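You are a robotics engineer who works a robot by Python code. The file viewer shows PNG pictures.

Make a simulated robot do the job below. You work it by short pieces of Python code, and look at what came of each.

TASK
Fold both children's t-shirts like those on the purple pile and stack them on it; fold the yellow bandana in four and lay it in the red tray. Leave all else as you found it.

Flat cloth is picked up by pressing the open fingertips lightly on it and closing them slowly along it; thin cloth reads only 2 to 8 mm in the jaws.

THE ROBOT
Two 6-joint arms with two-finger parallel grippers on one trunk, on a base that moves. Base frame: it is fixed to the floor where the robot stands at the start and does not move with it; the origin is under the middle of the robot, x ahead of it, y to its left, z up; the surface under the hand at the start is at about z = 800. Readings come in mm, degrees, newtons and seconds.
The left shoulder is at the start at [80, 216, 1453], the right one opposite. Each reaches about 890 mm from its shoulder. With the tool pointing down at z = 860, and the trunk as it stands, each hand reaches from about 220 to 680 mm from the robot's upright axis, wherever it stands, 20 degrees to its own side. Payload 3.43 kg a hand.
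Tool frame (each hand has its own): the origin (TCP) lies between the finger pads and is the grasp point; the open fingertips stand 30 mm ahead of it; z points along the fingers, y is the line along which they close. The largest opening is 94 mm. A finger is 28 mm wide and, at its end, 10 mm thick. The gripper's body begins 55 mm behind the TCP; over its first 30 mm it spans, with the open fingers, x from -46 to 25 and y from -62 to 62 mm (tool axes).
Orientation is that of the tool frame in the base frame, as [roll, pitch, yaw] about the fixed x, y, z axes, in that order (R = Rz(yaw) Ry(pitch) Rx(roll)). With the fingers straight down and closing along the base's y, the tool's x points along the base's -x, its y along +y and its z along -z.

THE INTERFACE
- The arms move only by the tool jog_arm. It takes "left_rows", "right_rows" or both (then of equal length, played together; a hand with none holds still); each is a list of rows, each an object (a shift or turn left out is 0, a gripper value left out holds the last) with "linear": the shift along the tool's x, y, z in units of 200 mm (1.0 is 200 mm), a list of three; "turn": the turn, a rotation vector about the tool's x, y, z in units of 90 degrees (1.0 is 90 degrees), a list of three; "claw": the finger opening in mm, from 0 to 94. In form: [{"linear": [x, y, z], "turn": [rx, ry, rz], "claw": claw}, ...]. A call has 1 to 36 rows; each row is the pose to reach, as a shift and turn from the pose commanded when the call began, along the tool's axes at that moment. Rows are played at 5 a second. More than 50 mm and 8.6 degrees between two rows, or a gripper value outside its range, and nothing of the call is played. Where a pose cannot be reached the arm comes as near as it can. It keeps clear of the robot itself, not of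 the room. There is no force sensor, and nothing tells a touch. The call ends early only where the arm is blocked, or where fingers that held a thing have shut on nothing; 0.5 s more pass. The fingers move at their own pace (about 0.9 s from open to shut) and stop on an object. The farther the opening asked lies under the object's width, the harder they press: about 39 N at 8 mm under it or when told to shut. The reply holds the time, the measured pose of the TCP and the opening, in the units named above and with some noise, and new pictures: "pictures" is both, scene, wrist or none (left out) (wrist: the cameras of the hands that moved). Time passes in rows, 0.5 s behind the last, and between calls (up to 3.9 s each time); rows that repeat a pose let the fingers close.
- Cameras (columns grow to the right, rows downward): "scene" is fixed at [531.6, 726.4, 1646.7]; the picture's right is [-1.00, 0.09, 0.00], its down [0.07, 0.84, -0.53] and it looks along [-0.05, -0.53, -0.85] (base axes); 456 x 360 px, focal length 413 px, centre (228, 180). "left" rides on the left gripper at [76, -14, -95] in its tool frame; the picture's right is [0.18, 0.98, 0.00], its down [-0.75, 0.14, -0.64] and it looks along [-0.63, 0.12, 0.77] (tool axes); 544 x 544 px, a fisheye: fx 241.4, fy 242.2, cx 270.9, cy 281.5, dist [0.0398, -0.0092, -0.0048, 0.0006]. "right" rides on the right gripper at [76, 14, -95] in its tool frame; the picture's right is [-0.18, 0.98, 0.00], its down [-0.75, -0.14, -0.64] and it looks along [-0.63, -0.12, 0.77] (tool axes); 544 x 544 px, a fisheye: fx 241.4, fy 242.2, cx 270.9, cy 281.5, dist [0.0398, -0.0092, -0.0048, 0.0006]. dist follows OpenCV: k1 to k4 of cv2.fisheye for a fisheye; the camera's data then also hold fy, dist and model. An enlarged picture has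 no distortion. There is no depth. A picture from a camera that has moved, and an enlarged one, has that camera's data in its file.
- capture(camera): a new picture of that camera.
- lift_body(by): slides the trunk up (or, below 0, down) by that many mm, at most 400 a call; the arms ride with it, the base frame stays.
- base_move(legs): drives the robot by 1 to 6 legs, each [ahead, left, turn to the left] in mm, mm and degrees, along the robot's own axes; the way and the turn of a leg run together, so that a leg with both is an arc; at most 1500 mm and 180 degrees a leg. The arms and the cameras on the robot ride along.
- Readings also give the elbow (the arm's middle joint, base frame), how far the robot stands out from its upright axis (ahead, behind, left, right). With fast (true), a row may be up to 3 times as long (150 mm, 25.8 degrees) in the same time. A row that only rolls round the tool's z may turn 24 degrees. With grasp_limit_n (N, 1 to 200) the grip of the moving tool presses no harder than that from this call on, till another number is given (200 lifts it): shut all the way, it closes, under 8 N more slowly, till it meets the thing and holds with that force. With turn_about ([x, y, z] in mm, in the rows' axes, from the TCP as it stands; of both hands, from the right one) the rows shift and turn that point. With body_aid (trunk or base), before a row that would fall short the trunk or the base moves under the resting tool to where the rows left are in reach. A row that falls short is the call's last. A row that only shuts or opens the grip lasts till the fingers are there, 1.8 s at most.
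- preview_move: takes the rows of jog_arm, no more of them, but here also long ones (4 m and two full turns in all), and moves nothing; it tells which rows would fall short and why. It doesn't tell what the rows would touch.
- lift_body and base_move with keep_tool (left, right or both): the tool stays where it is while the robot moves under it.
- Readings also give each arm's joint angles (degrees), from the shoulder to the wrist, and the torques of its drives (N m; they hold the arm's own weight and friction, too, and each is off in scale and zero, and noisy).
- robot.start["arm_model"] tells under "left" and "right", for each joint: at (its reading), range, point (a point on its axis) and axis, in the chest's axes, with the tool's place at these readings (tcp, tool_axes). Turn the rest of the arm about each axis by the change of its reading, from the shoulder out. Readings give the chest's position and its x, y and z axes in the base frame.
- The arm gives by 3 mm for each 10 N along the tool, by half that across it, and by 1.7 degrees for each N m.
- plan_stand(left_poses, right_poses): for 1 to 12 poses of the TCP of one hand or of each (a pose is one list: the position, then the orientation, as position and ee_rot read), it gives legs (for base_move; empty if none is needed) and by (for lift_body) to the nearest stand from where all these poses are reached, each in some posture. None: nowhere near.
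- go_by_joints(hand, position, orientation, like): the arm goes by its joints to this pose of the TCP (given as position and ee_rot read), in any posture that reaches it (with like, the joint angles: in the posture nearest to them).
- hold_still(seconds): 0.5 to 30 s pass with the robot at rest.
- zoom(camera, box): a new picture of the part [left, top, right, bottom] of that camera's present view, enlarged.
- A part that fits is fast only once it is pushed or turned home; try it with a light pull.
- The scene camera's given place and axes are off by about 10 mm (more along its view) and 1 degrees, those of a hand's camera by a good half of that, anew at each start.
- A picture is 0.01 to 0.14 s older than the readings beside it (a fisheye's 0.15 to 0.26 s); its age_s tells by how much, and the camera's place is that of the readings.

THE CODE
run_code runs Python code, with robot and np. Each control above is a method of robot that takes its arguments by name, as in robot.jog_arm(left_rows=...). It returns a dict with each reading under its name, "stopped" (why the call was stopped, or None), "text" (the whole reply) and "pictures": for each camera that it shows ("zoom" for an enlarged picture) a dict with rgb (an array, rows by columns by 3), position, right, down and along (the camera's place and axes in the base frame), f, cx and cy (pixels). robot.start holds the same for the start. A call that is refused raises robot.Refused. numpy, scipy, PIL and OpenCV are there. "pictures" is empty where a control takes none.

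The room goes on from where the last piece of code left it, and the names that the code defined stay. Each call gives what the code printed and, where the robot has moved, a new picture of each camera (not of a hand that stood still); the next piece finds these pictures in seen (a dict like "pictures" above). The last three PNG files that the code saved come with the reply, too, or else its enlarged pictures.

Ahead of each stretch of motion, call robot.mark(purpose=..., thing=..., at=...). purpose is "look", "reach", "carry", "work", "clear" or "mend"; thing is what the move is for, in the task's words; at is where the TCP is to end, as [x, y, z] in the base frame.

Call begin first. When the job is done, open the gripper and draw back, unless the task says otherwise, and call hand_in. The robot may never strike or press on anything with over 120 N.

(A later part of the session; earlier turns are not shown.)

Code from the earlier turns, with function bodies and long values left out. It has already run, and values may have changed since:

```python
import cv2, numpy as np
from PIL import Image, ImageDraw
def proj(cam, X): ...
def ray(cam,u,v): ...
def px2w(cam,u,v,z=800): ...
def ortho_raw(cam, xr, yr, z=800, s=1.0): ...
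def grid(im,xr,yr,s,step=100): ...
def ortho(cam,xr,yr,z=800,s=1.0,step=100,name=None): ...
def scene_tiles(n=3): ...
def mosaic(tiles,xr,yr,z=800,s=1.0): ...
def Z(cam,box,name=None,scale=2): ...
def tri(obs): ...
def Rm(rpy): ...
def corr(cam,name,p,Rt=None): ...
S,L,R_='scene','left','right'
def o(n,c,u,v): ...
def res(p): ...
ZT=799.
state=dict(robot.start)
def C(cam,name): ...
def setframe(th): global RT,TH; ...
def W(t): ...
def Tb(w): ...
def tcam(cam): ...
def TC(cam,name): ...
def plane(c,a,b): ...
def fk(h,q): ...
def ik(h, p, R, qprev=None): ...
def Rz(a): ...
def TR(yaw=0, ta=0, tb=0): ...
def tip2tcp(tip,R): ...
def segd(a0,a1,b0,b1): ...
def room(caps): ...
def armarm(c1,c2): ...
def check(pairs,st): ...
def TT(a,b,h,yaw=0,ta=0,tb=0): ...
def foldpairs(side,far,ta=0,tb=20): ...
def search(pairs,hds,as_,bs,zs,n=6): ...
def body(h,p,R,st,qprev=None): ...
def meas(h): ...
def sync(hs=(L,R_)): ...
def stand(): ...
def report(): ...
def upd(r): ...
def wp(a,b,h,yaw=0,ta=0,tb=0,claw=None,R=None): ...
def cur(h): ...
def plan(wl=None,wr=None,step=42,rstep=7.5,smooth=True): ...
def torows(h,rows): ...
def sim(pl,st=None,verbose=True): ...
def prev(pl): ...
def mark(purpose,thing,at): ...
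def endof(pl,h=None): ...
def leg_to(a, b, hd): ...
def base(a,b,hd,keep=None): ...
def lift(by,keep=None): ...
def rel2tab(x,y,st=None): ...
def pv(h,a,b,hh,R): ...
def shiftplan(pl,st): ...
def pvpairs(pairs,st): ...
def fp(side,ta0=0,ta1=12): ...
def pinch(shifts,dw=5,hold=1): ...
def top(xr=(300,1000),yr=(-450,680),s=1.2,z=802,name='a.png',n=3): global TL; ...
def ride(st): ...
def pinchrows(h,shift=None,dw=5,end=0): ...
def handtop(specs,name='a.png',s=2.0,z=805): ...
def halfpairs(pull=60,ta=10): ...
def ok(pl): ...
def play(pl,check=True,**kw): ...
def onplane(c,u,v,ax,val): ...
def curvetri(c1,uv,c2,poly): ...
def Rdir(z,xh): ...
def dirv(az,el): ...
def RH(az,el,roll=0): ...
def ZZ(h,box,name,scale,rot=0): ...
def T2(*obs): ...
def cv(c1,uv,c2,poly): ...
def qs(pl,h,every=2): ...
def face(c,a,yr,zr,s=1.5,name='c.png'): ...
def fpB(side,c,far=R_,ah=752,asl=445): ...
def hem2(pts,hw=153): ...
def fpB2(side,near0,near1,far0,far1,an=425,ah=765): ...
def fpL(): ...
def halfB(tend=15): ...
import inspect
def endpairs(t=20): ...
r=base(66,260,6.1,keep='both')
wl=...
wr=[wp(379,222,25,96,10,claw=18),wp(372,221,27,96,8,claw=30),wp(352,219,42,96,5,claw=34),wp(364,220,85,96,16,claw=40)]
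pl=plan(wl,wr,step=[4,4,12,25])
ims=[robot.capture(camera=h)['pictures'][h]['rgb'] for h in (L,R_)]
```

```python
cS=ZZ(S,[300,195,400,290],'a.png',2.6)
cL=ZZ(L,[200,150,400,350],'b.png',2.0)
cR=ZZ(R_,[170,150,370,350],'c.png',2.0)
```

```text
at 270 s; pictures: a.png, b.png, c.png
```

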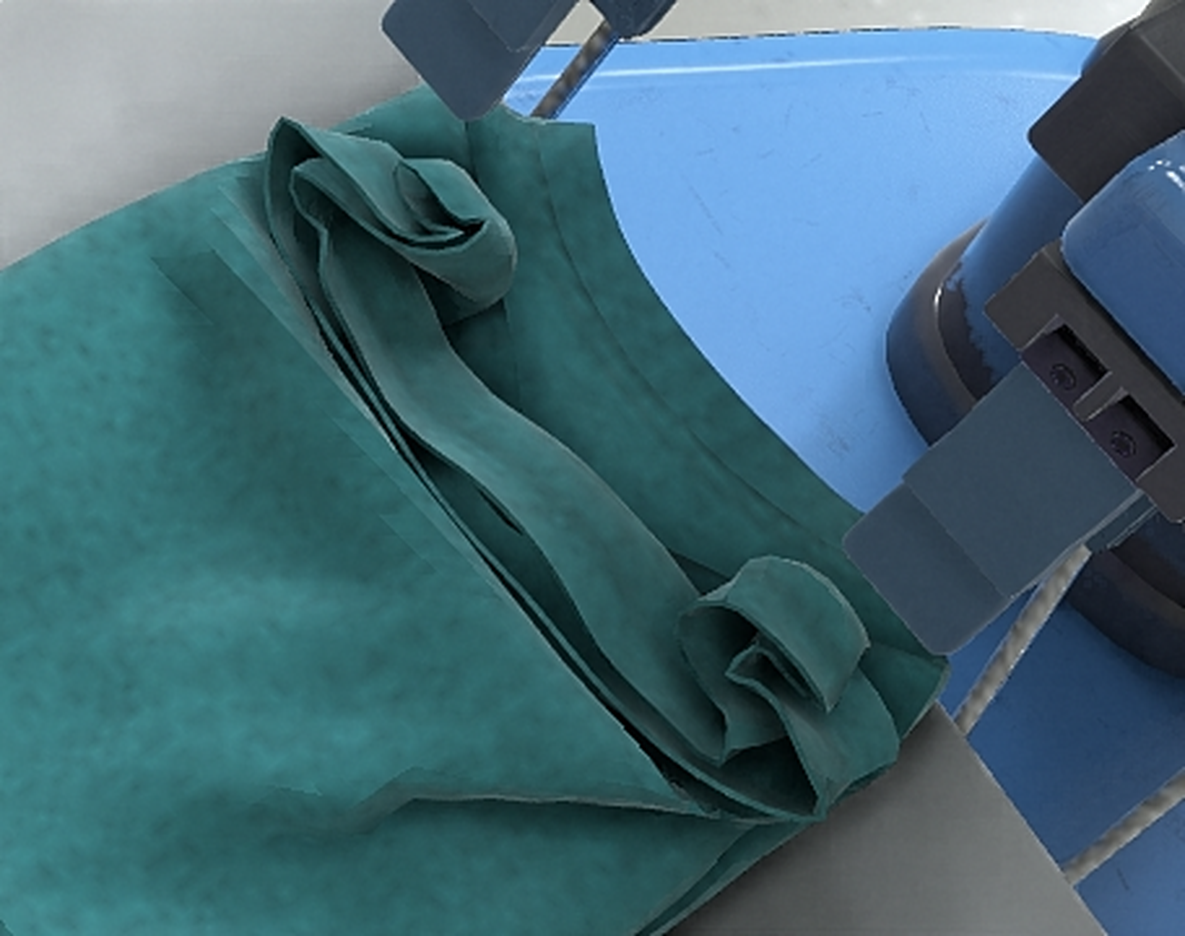

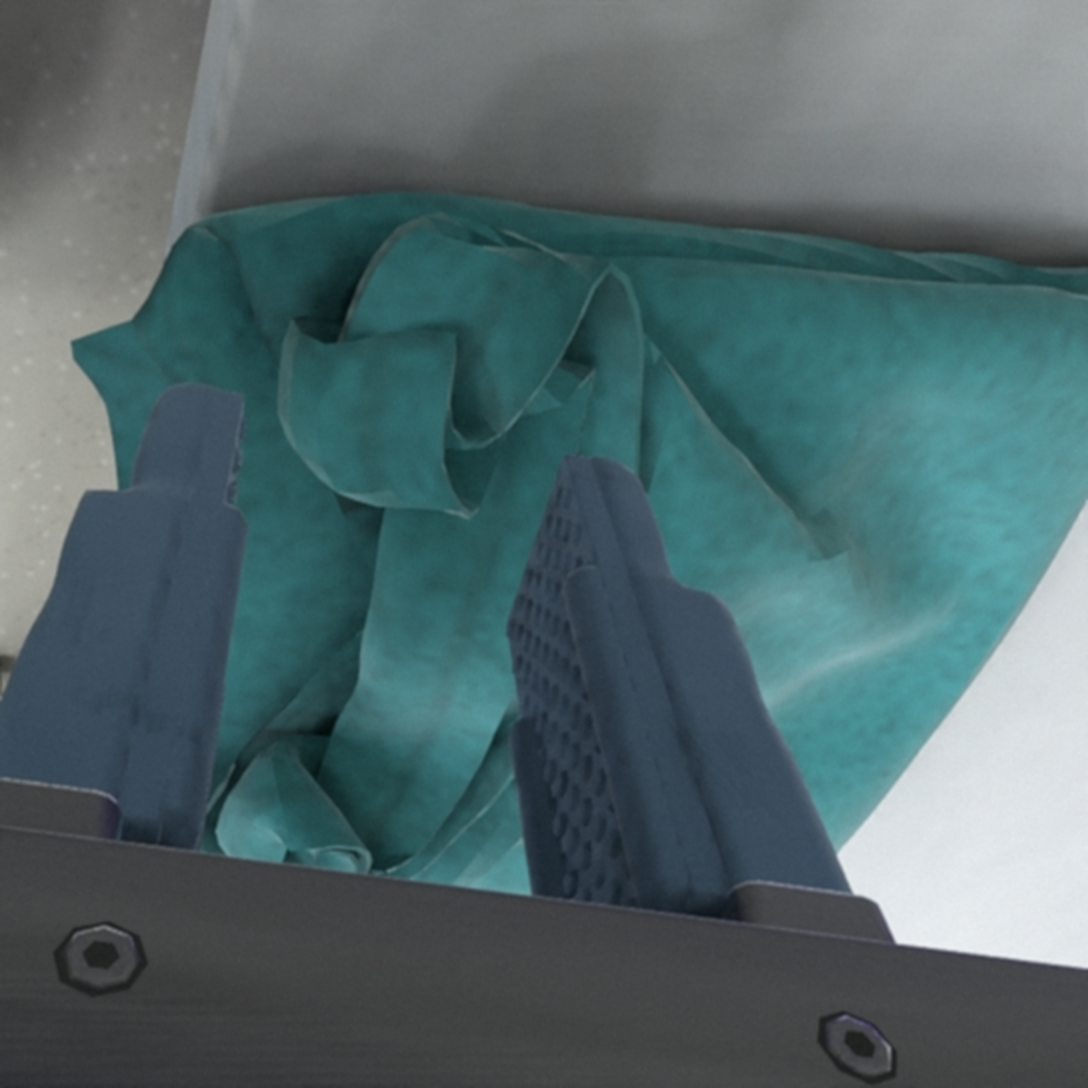

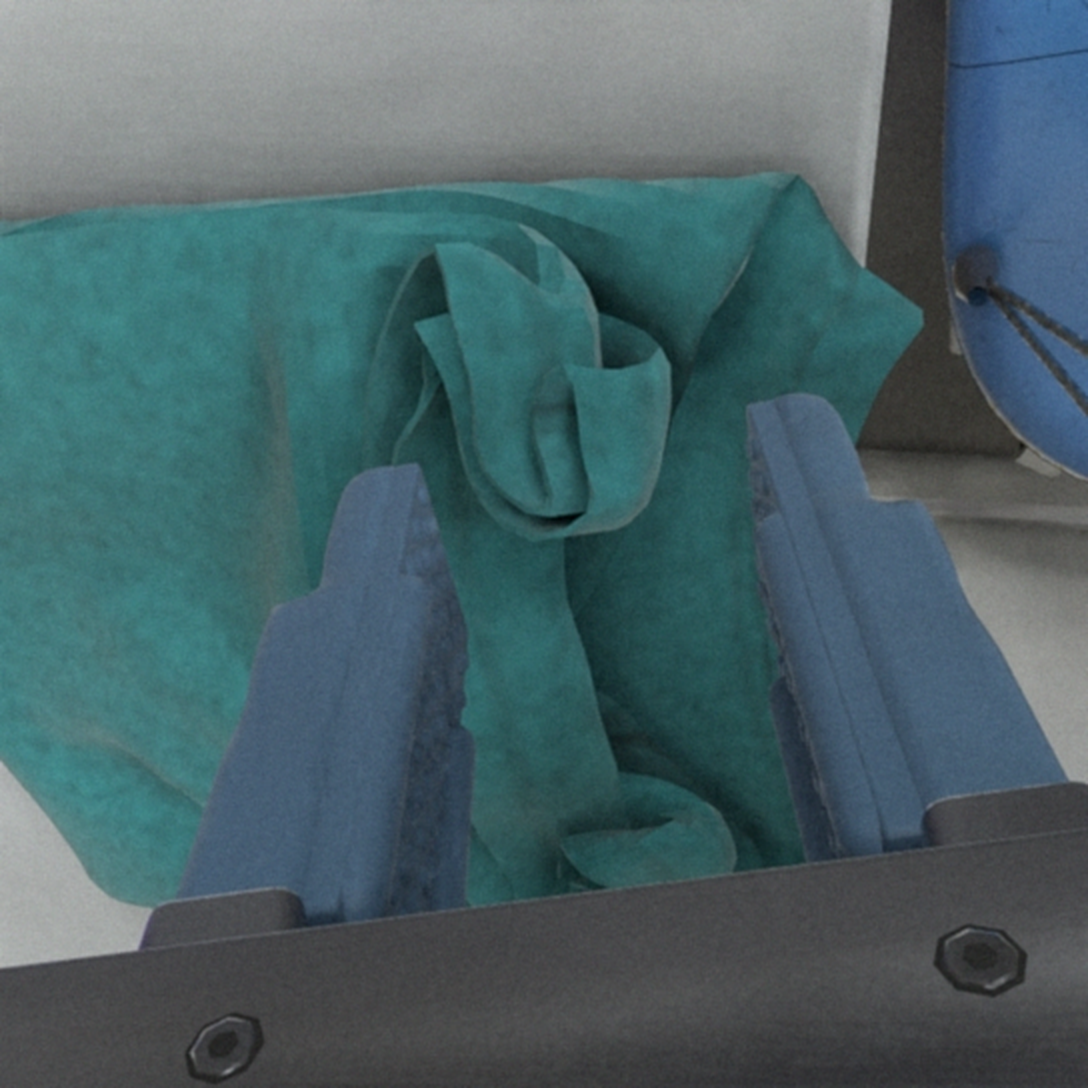

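```python
print('R outer corner',T2((cS,282,118),(cR,437,245)))
print('R inner corner',T2((cS,295,167),(cR,416,325)))
print('R flap tip',T2((cS,402,158),(cR,567,366)))
print('L outer corner',T2((cS,822,818),(cL,612,265)))
print('L inner corner',T2((cS,724,762),(cL,592,372)))
print('L flap tip',T2((cS,828,710),(cL,455,335)))
print('L crease end',T2((cS,410,795),(cL,830,555)))
print('collar tip R',T2((cS,594,125),(cR,922,315)))
for u,v in((400,420),(500,510),(600,640)):
    print('mid',cv(cS,(u,v),cL,[(585,420),(560,560),(515,705),(470,790),(420,860)]))
```

```text
R outer corner (array([399.1, 197.8, 839.4]), array([2.3, 2.3]))
R inner corner (array([404. , 209.9, 841. ]), array([2.3, 2.3]))
R flap tip (array([380.1, 217.5, 836.9]), array([2.2, 2.2]))
L outer corner (array([390.6, 382.9, 844.2]), array([0.8, 0.8]))
L inner corner (array([398.8, 363.8, 839. ]), array([0.7, 0.7]))
L flap tip (array([372.5, 364.4, 837. ]), array([1., 1.]))
L crease end (array([462.9, 341.7, 849.4]), array([0.4, 0.4]))
collar tip R (array([323.4, 219.9, 806.7]), array([3.7, 3.7]))
mid (array([415.4, 271.7, 840.1]), np.float64(0.1))
mid (array([410.6, 299.2, 845.6]), np.float64(0.1))
mid (array([407.2, 331.3, 841.9]), np.float64(0.2))
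at 270 s; pictures: none, as the robot has not moved
```

```python
pts=[(425,78,18),(453,52,16),(450,36,16),(415,32,14),(378,27,12),(362,32,12),(368,62,14),(430,85,20)]
wl=[wp(a-8,362+(a-450)*.08,h,-84,t,claw=40) for a,h,t in pts]; wr=[wp(a+2,226+(a-450)*.08,h,96,t,claw=40) for a,h,t in pts]
pl=plan(wl,wr,step=[40,30,16,18,18,18,25,35]); sim(pl)
mark('work','teal t-shirt, smooth the hem',endof(pl,L))
play(pl); report()
ims=[robot.capture(camera=h)['pictures'][h]['rgb'] for h in (L,R_)]
Image.fromarray(np.hstack(ims)).resize((1632,816),Image.LANCZOS).save('c.png')
cS=ZZ(S,[230,180,420,350],'a.png',2.8)
handtop([(L,(280,680),(170,470)),(R_,(280,680),(130,430))],'b.png',2.2,815)
```

```text
16 rows {'reach': (8.6, 'right', 0, 'j6'), 'room': (66, 'left', 12, 'left wall/1'), 'arms': (46, 1), 'dq': (4.9, 'right', 15)}
t 273.7 stand [  65.4  260.2    6.1 1344.8] stopped None
  left tip [421.2 360.6 884.3] err [-0.8  0.2  0.3] ang 0.1 open 39.7 q [-35.0, -13.0, 0.0, 132.0, -10.0, -101.0, -58.0] tq [-1.97, 5.96, -0.99, 5.34, -0.17, 0.7, -0.14]
  right tip [431.5 224.3 884.6] err [-0.6 -0.   0.6] ang 0.1 open 40.3 q [-37.0, -13.0, 0.0, 132.0, -14.0, -104.0, -58.0] tq [-1.02, 4.3, -0.2, 8.44, -0.14, 0.4, 0.22]
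at 274 s; pictures: scene, right, left, c.png, a.png, b.png
```

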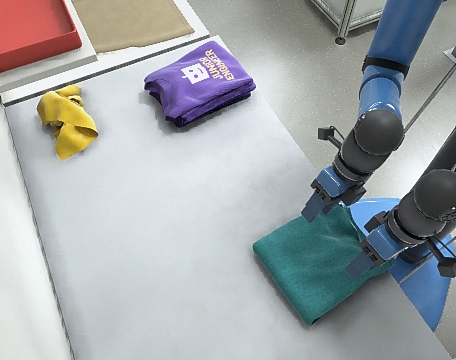

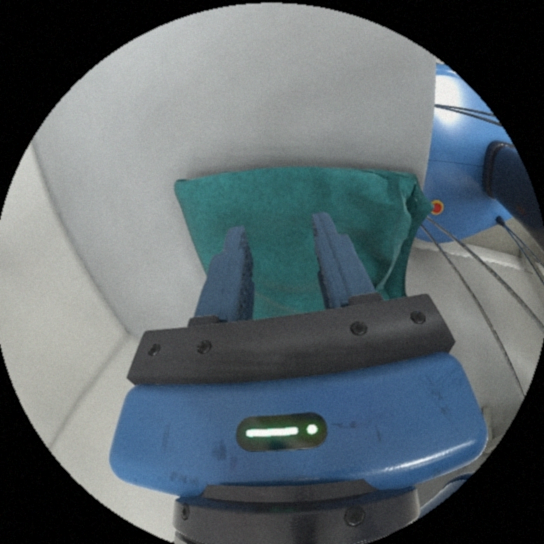

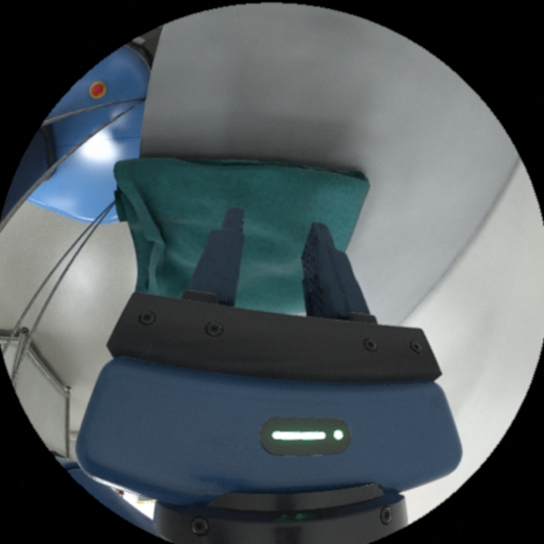

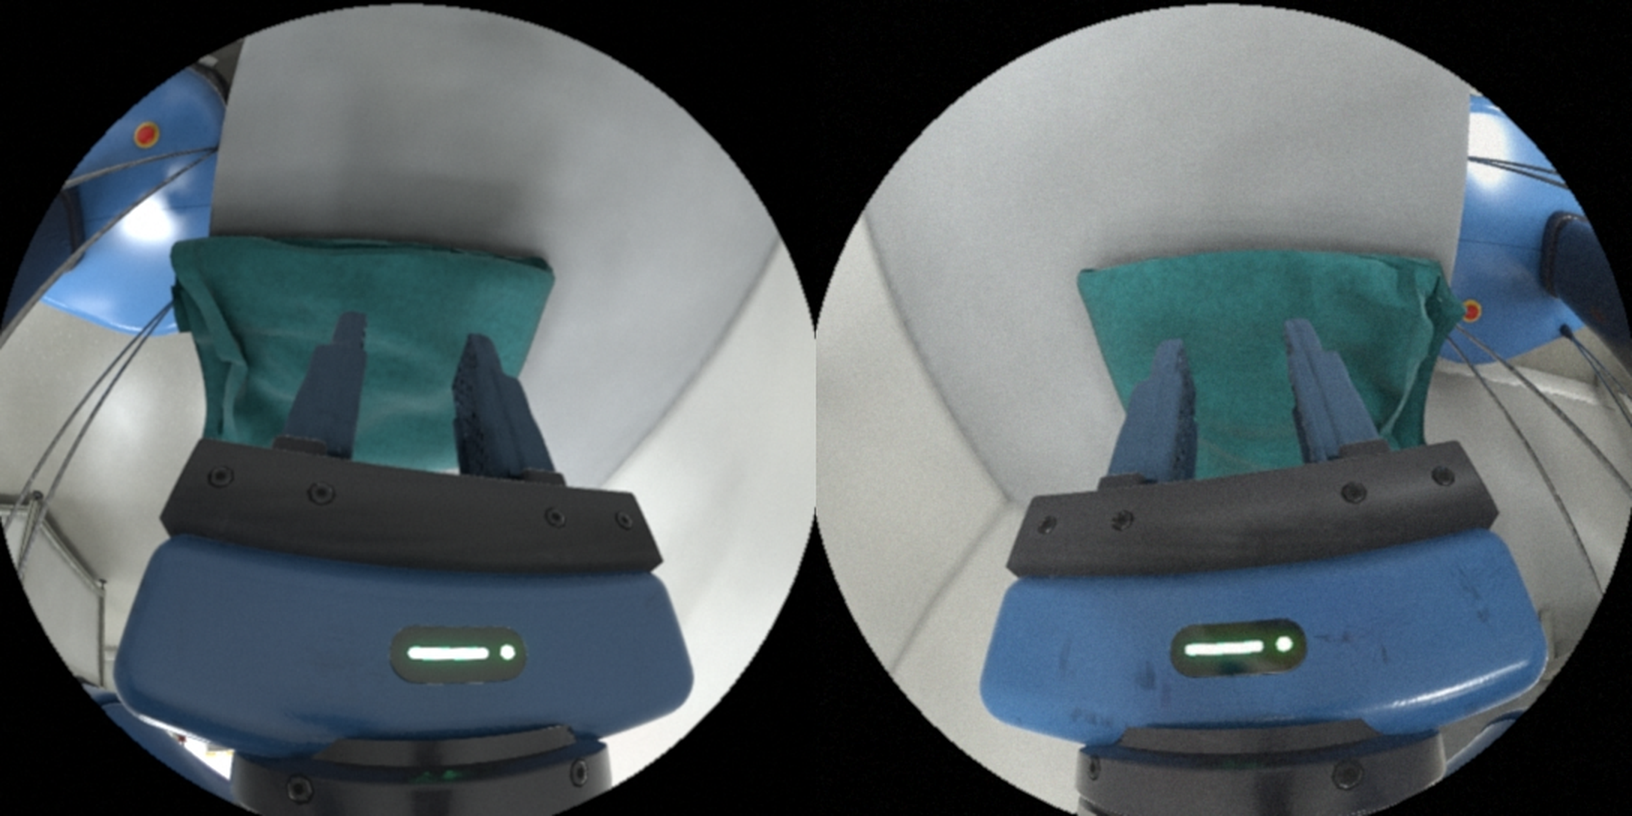

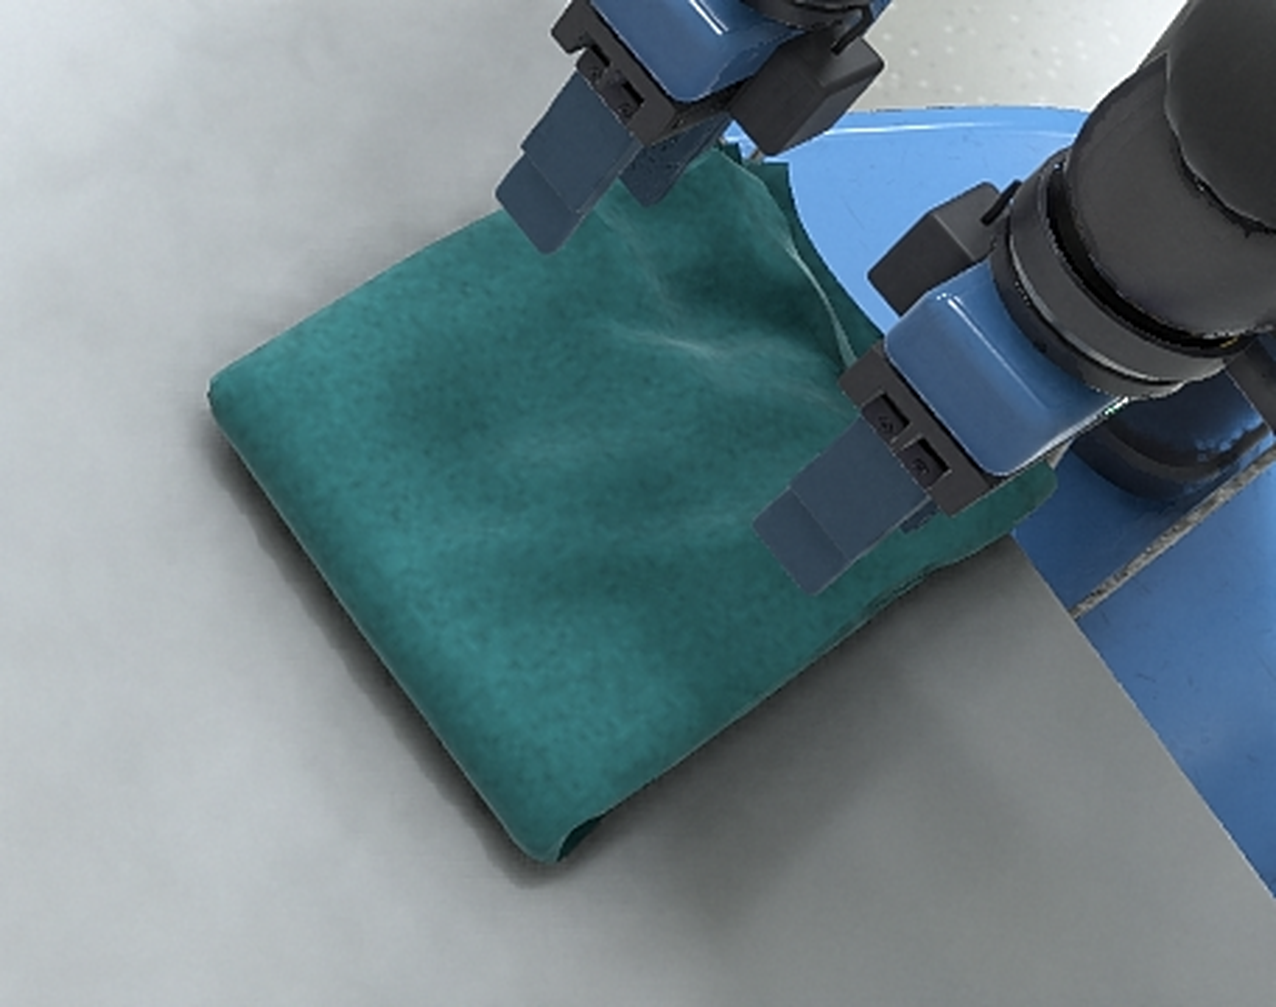

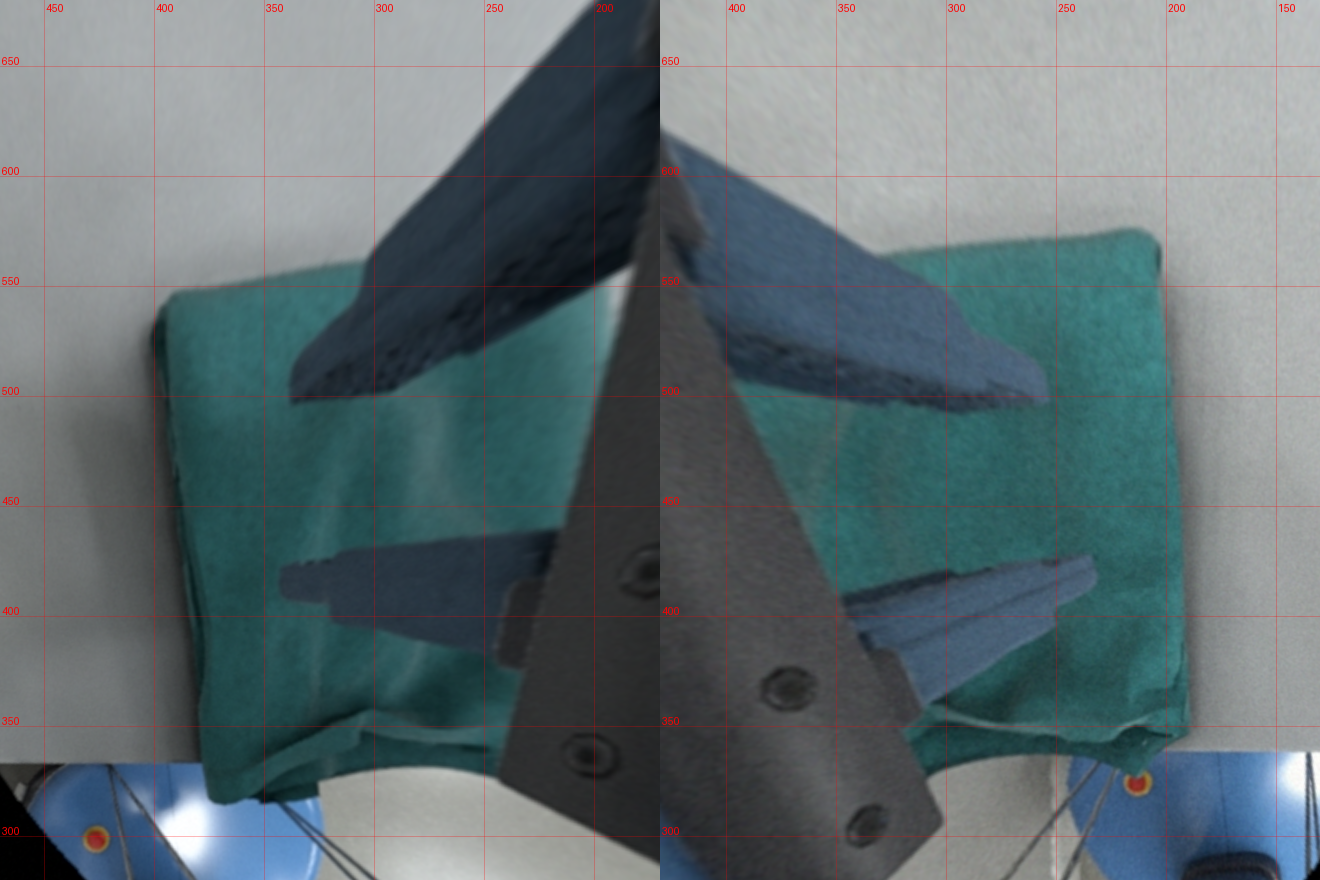

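```python
top((300,650),(-450,-100),2.6,855,'a.png')
sc=TC(robot.capture(camera=S)['pictures'][S],S)
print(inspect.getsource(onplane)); 
for uv in ((340,41),(330,25),(400,3),(420,3)):
    print(uv,onplane(sc,*uv,0) )
def teal_pairs(bc=-258,hw=62,tend=50):
    pts=[(590,330,45),(585,265,42),(500,215,42),(420,140,46),(368,88,tend),(315,95,tend),(320,150,tend-10)]
    return [(TT(a,bc+hw,h,-90,t),TT(a,bc-hw,h,90,t)) for a,h,t in pts]
for te in (45,55):
    print(te); search(teal_pairs(tend=te),[0],[-160,-120,-80,-40],[-258],[1345,1400,1460,1505],5)
pk=[(TT(531,360,5,-82,-8),TT(549,236,5,98,-8)),(TT(500,356,90,-82,10),TT(518,232,90,98,10)),(TT(470,352,200,-82,35),TT(488,228,200,98,35)),(TT(520,358,320,-82,50),TT(538,234,320,98,50))]
for z in (1345,1400,1460,1505): print(z,[check([p],(66,260,6.1,z))[0] for p in pk])
```

```text
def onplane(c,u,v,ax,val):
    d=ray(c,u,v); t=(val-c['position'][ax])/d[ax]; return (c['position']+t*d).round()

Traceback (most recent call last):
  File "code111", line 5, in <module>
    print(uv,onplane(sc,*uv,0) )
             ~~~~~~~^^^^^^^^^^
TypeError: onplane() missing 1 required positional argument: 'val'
at 274 s; pictures: a.png
```

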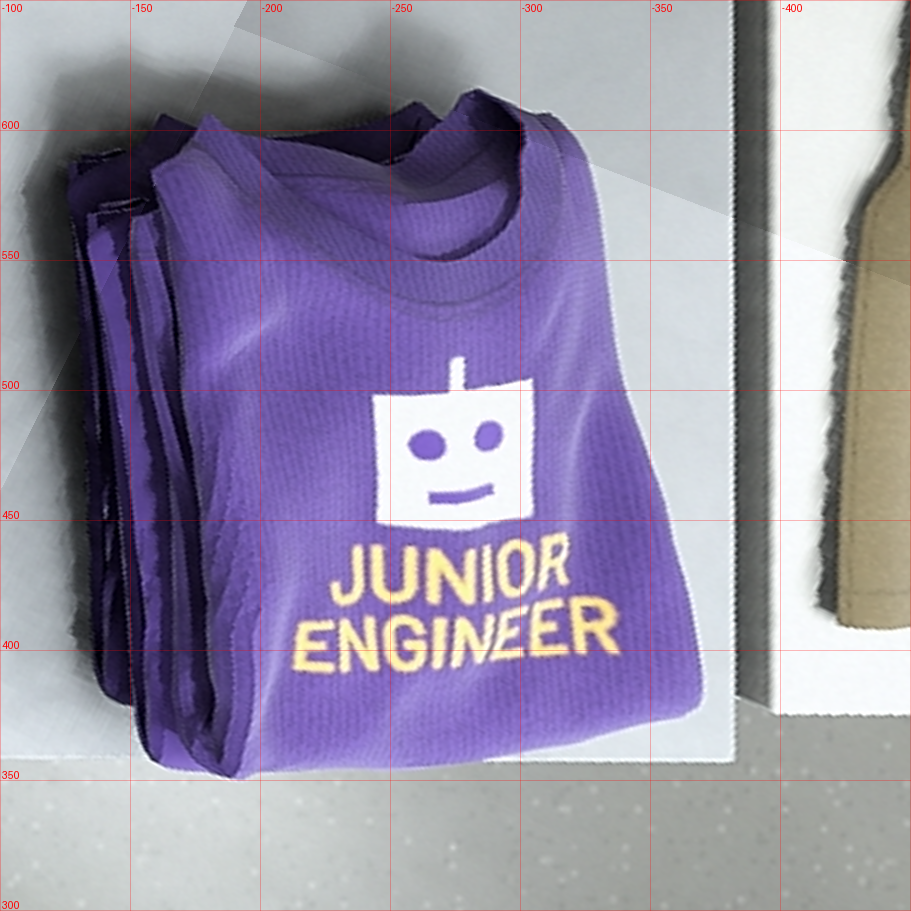

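```python
for uv in ((340,41),(330,25),(400,3),(420,3)):
    print(uv,onplane(sc,*uv,2,0) )
def teal_pairs(bc=-258,hw=62,tend=50):
    pts=[(590,330,45),(585,265,42),(500,215,42),(420,140,46),(368,88,tend),(315,95,tend),(320,150,tend-10)]
    return [(TT(a,bc+hw,h,-90,t),TT(a,bc-hw,h,90,t)) for a,h,t in pts]
for te in (45,55):
    print(te); search(teal_pairs(tend=te),[0],[-160,-120,-80,-40],[-258],[1345,1400,1460,1505],5)
pk=[(TT(531,360,5,-82,-8),TT(549,236,5,98,-8)),(TT(500,356,90,-82,10),TT(518,232,90,98,10)),(TT(470,352,200,-82,35),TT(488,228,200,98,35)),(TT(520,358,320,-82,50),TT(538,234,320,98,50))]
for z in (1345,1400,1460,1505): print(z,[check([p],(66,260,6.1,z))[0] for p in pk])
Z(S,[280,0,456,130],'a.png',2.5)
```

```text
(340, 41) [-692. -957.    0.]
(330, 25) [ -720. -1101.    -0.]
(400, 3) [-1227. -1077.     0.]
(420, 3) [-1339. -1021.    -0.]
45
((np.float64(19.2), 113, 'shelf/6', 34), (-160, -258, 0, 1345))
((np.float64(22.2), 113, 'shelf/6', 34), (-160, -258, 0, 1400))
((np.float64(22.2), 113, 'shelf/6', 34), (-160, -258, 0, 1460))
((np.float64(22.2), 113, 'shelf/6', 34), (-160, -258, 0, 1505))
((np.float64(13.8), 113, 'shelf/6', 34), (-120, -258, 0, 1345))
55
((np.float64(18.1), 113, 'shelf/6', 34), (-160, -258, 0, 1345))
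((np.float64(18.9), 113, 'shelf/6', 34), (-160, -258, 0, 1400))
((np.float64(18.9), 113, 'shelf/6', 34), (-160, -258, 0, 1460))
((np.float64(18.9), 113, 'shelf/6', 34), (-160, -258, 0, 1505))
((np.float64(12.7), 113, 'shelf/6', 34), (-120, -258, 0, 1345))
1345 [np.float64(5.6), np.float64(2.4), np.float64(4.8), np.float64(-1.1)]
1400 [np.float64(15.4), np.float64(12.3), np.float64(10.9), np.float64(2.8)]
1460 [np.float64(27.2), np.float64(23.0), np.float64(18.3), np.float64(8.8)]
1505 [np.float64(24.7), np.float64(29.3), np.float64(18.3), np.float64(14.4)]
at 274 s; pictures: a.png
```

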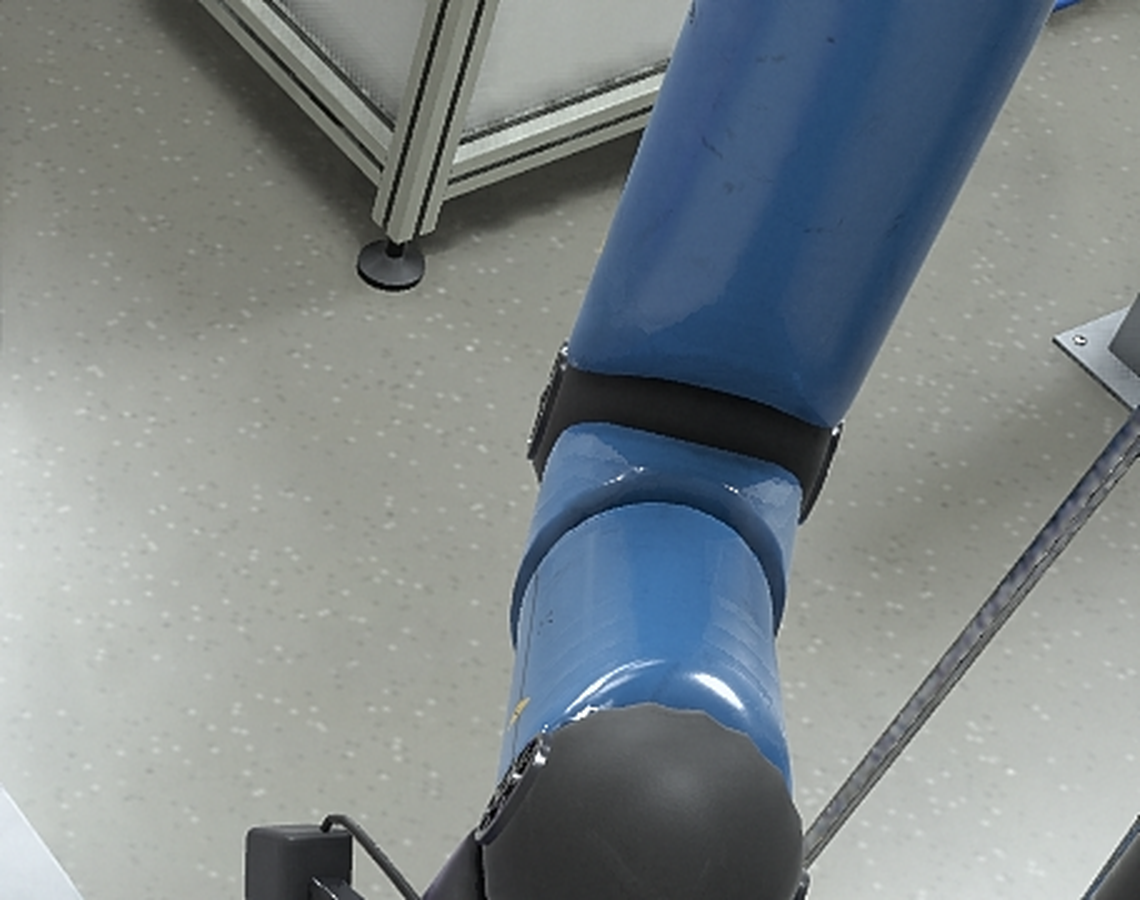

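```python
pl=plan([wp(500,358,72,-83,9),wp(532,361,42,-82,-2,claw=46)],[wp(515,232,72,97,9),wp(550,237,42,98,-2,claw=46)],step=35); sim(pl)
mark('reach','teal t-shirt, fold edge',endof(pl,L))
play(pl); report()
ims=[robot.capture(camera=h)['pictures'][h]['rgb'] for h in (L,R_)]
Image.fromarray(np.hstack(ims)).resize((1632,816),Image.LANCZOS).save('c.png')
handtop([(L,(450,650),(260,460)),(R_,(450,650),(140,340))],'b.png',3.2,815)
print([ (k,v) for k,v in state.items() if 'stands' in k or 'out' in k])
```

```text
5 rows {'reach': (3.0, 'right', 4, 'j6'), 'room': (99, 'left', 4, 'left wall/0'), 'arms': (35, 3), 'dq': (9.5, 'right', 4)}
t 275.3 stand [  64.6  260.3    6.1 1344.8] stopped None
  left tip [530.7 361.1 841.2] err [-1.3  0.1  0.2] ang 0.1 open 45.6 q [-22.0, 14.0, 0.0, 96.0, 1.0, -112.0, -65.0] tq [-1.71, 17.66, -0.99, 5.18, -0.06, 0.15, -0.11]
  right tip [548.5 236.8 842.3] err [-1.5 -0.2  1.3] ang 0.1 open 46.4 q [-19.0, 13.0, 0.0, 97.0, 1.0, -112.0, -72.0] tq [-1.3, 12.58, -0.06, 8.92, 0.07, 0.01, 0.22]
[('stands out', [540.0, 360.0, 370.0, 360.0]), ("left joints allow a turn about the tool's z of", [100.0, -230.0]), ("right joints allow a turn about the tool's z of", [240.0, -100.0]), ('right hand out of reach, approached as far as the arm can', 'row 10 (row 10: joint 5 at its end (1 is at the shoulder); short by 17.0 mm and 5.0 degrees)')]
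at 275 s; pictures: scene, right, left, c.png, b.png
```

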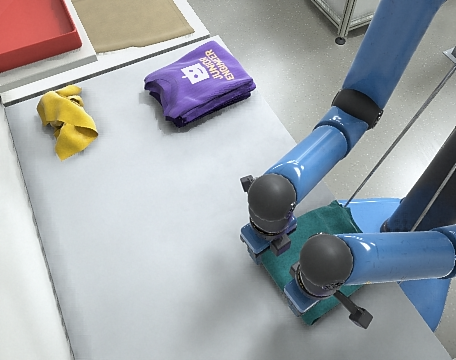

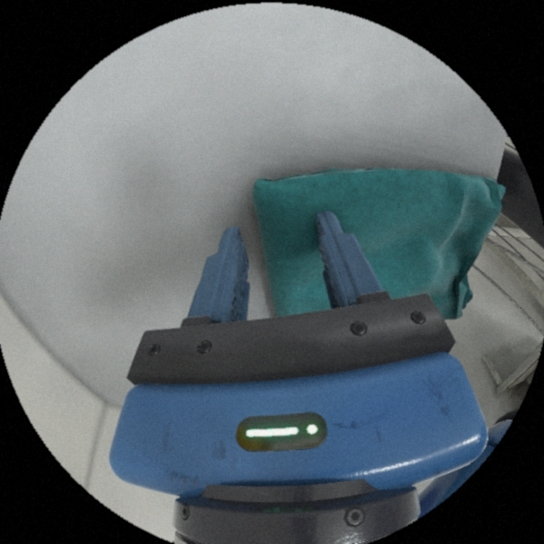

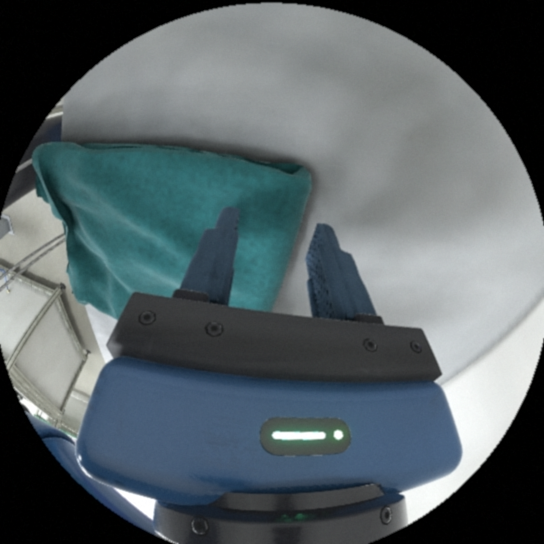

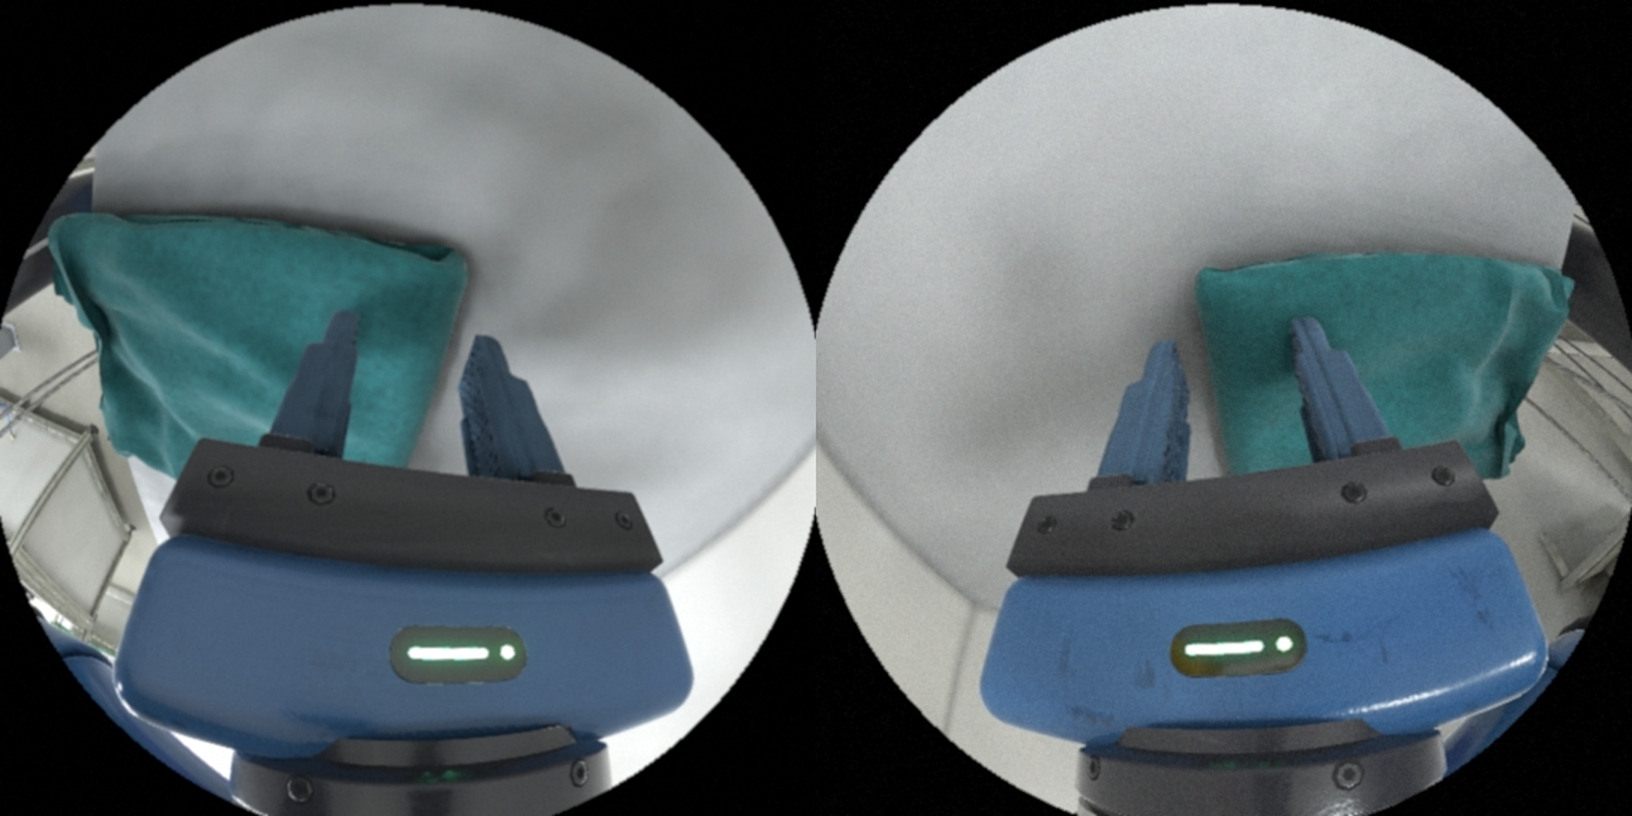

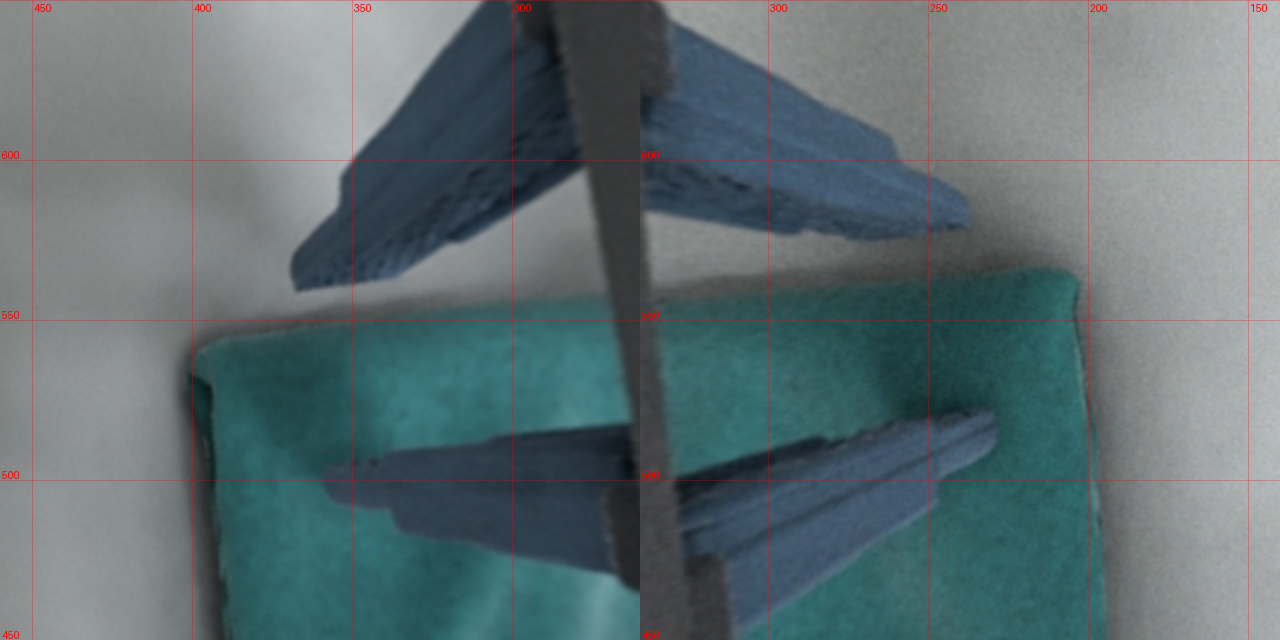

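```python
pl=plan([wp(530,361,18,-83,-6),wp(530,361,5,-83,-7)],[wp(546,237,18,97,-6),wp(546,237,5,97,-7)],step=[24,8]); sim(pl)
mark('reach','teal t-shirt, fold edge',endof(pl,L))
play(pl); report()
d=np.array([-np.cos(np.radians(7)),-np.sin(np.radians(7)),0.04])
pinch({L:d,R_:d}); report()
pl=plan([wp(510,358,35,-83,2),wp(503,357,100,-83,20)],[wp(526,234,35,97,2),wp(519,233,100,97,20)],step=22); sim(pl)
mark('carry','teal t-shirt',endof(pl,L))
play(pl); report()
ims=[robot.capture(camera=h)['pictures'][h]['rgb'] for h in (L,R_)]
Image.fromarray(np.hstack(ims)).resize((1632,816),Image.LANCZOS).save('c.png')
cS=ZZ(S,[230,170,420,340],'a.png',2.8)
```

```text
4 rows {'reach': (3.9, 'right', 0, 'j6'), 'room': (99, 'left', 3, 'left wall/0'), 'arms': (35, 0), 'dq': (3.3, 'left', 1)}
t 276.6 stand [  64.9  260.4    6.1 1345. ] stopped None
  left tip [529.4 360.8 805.8] err [-0.8 -0.2  1.8] ang 0.3 open 45.6 q [-22.0, 16.0, 0.0, 87.0, 2.0, -109.0, -67.0] tq [-1.45, 16.44, -1.02, 4.3, 0.08, -0.06, -0.13]
  right tip [545.6 237.5 806.4] err [-0.4  0.6  2.4] ang 0.1 open 46.4 q [-18.0, 15.0, 0.0, 88.0, 3.0, -109.0, -72.0] tq [-0.12, 11.6, 0.02, 6.7, 0.13, -0.06, 0.16]
t 279.5 stand [  65.2  260.4    6.1 1344.8] stopped None
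  left tip [510.3 358.  809. ] err [ 1.1 -0.3  4.2] ang 0.4 open 8.8 q [-23.0, 13.0, 0.0, 91.0, 2.0, -111.0, -66.0] tq [-1.82, 11.74, -1.22, 3.36, -0.1, -0.64, -0.09]
  right tip [526.2 235.8 809. ] err [0.9 1.4 4.2] ang 0.4 open 8.4 q [-19.0, 12.0, 0.0, 93.0, 3.0, -111.0, -71.0] tq [-0.13, 7.31, 0.14, 5.14, -0.03, -0.84, 0.19]
5 rows {'reach': (5.4, 'right', 0, 'j6'), 'room': (99, 'left', 4, 'left wall/0'), 'arms': (35, 0), 'dq': (6.8, 'left', 2)}
t 282.0 stand [  65.5  260.3    6.1 1344.8] stopped None
  left tip [501.7 357.1 900. ] err [-1.2  0.2  1. ] ang 0.3 open 8.2 q [-29.0, 0.0, 0.0, 122.0, -8.0, -104.0, -63.0] tq [-1.64, 11.78, -1.22, 4.97, -0.26, 0.77, -0.14]
  right tip [517.9 233.4 900.1] err [-1.1  0.5  1.1] ang 0.3 open 8.0 q [-28.0, -0.0, 0.0, 123.0, -11.0, -105.0, -68.0] tq [-0.28, 8.09, -0.07, 8.57, -0.11, 0.47, 0.14]
at 282 s; pictures: scene, right, left, c.png, a.png
```

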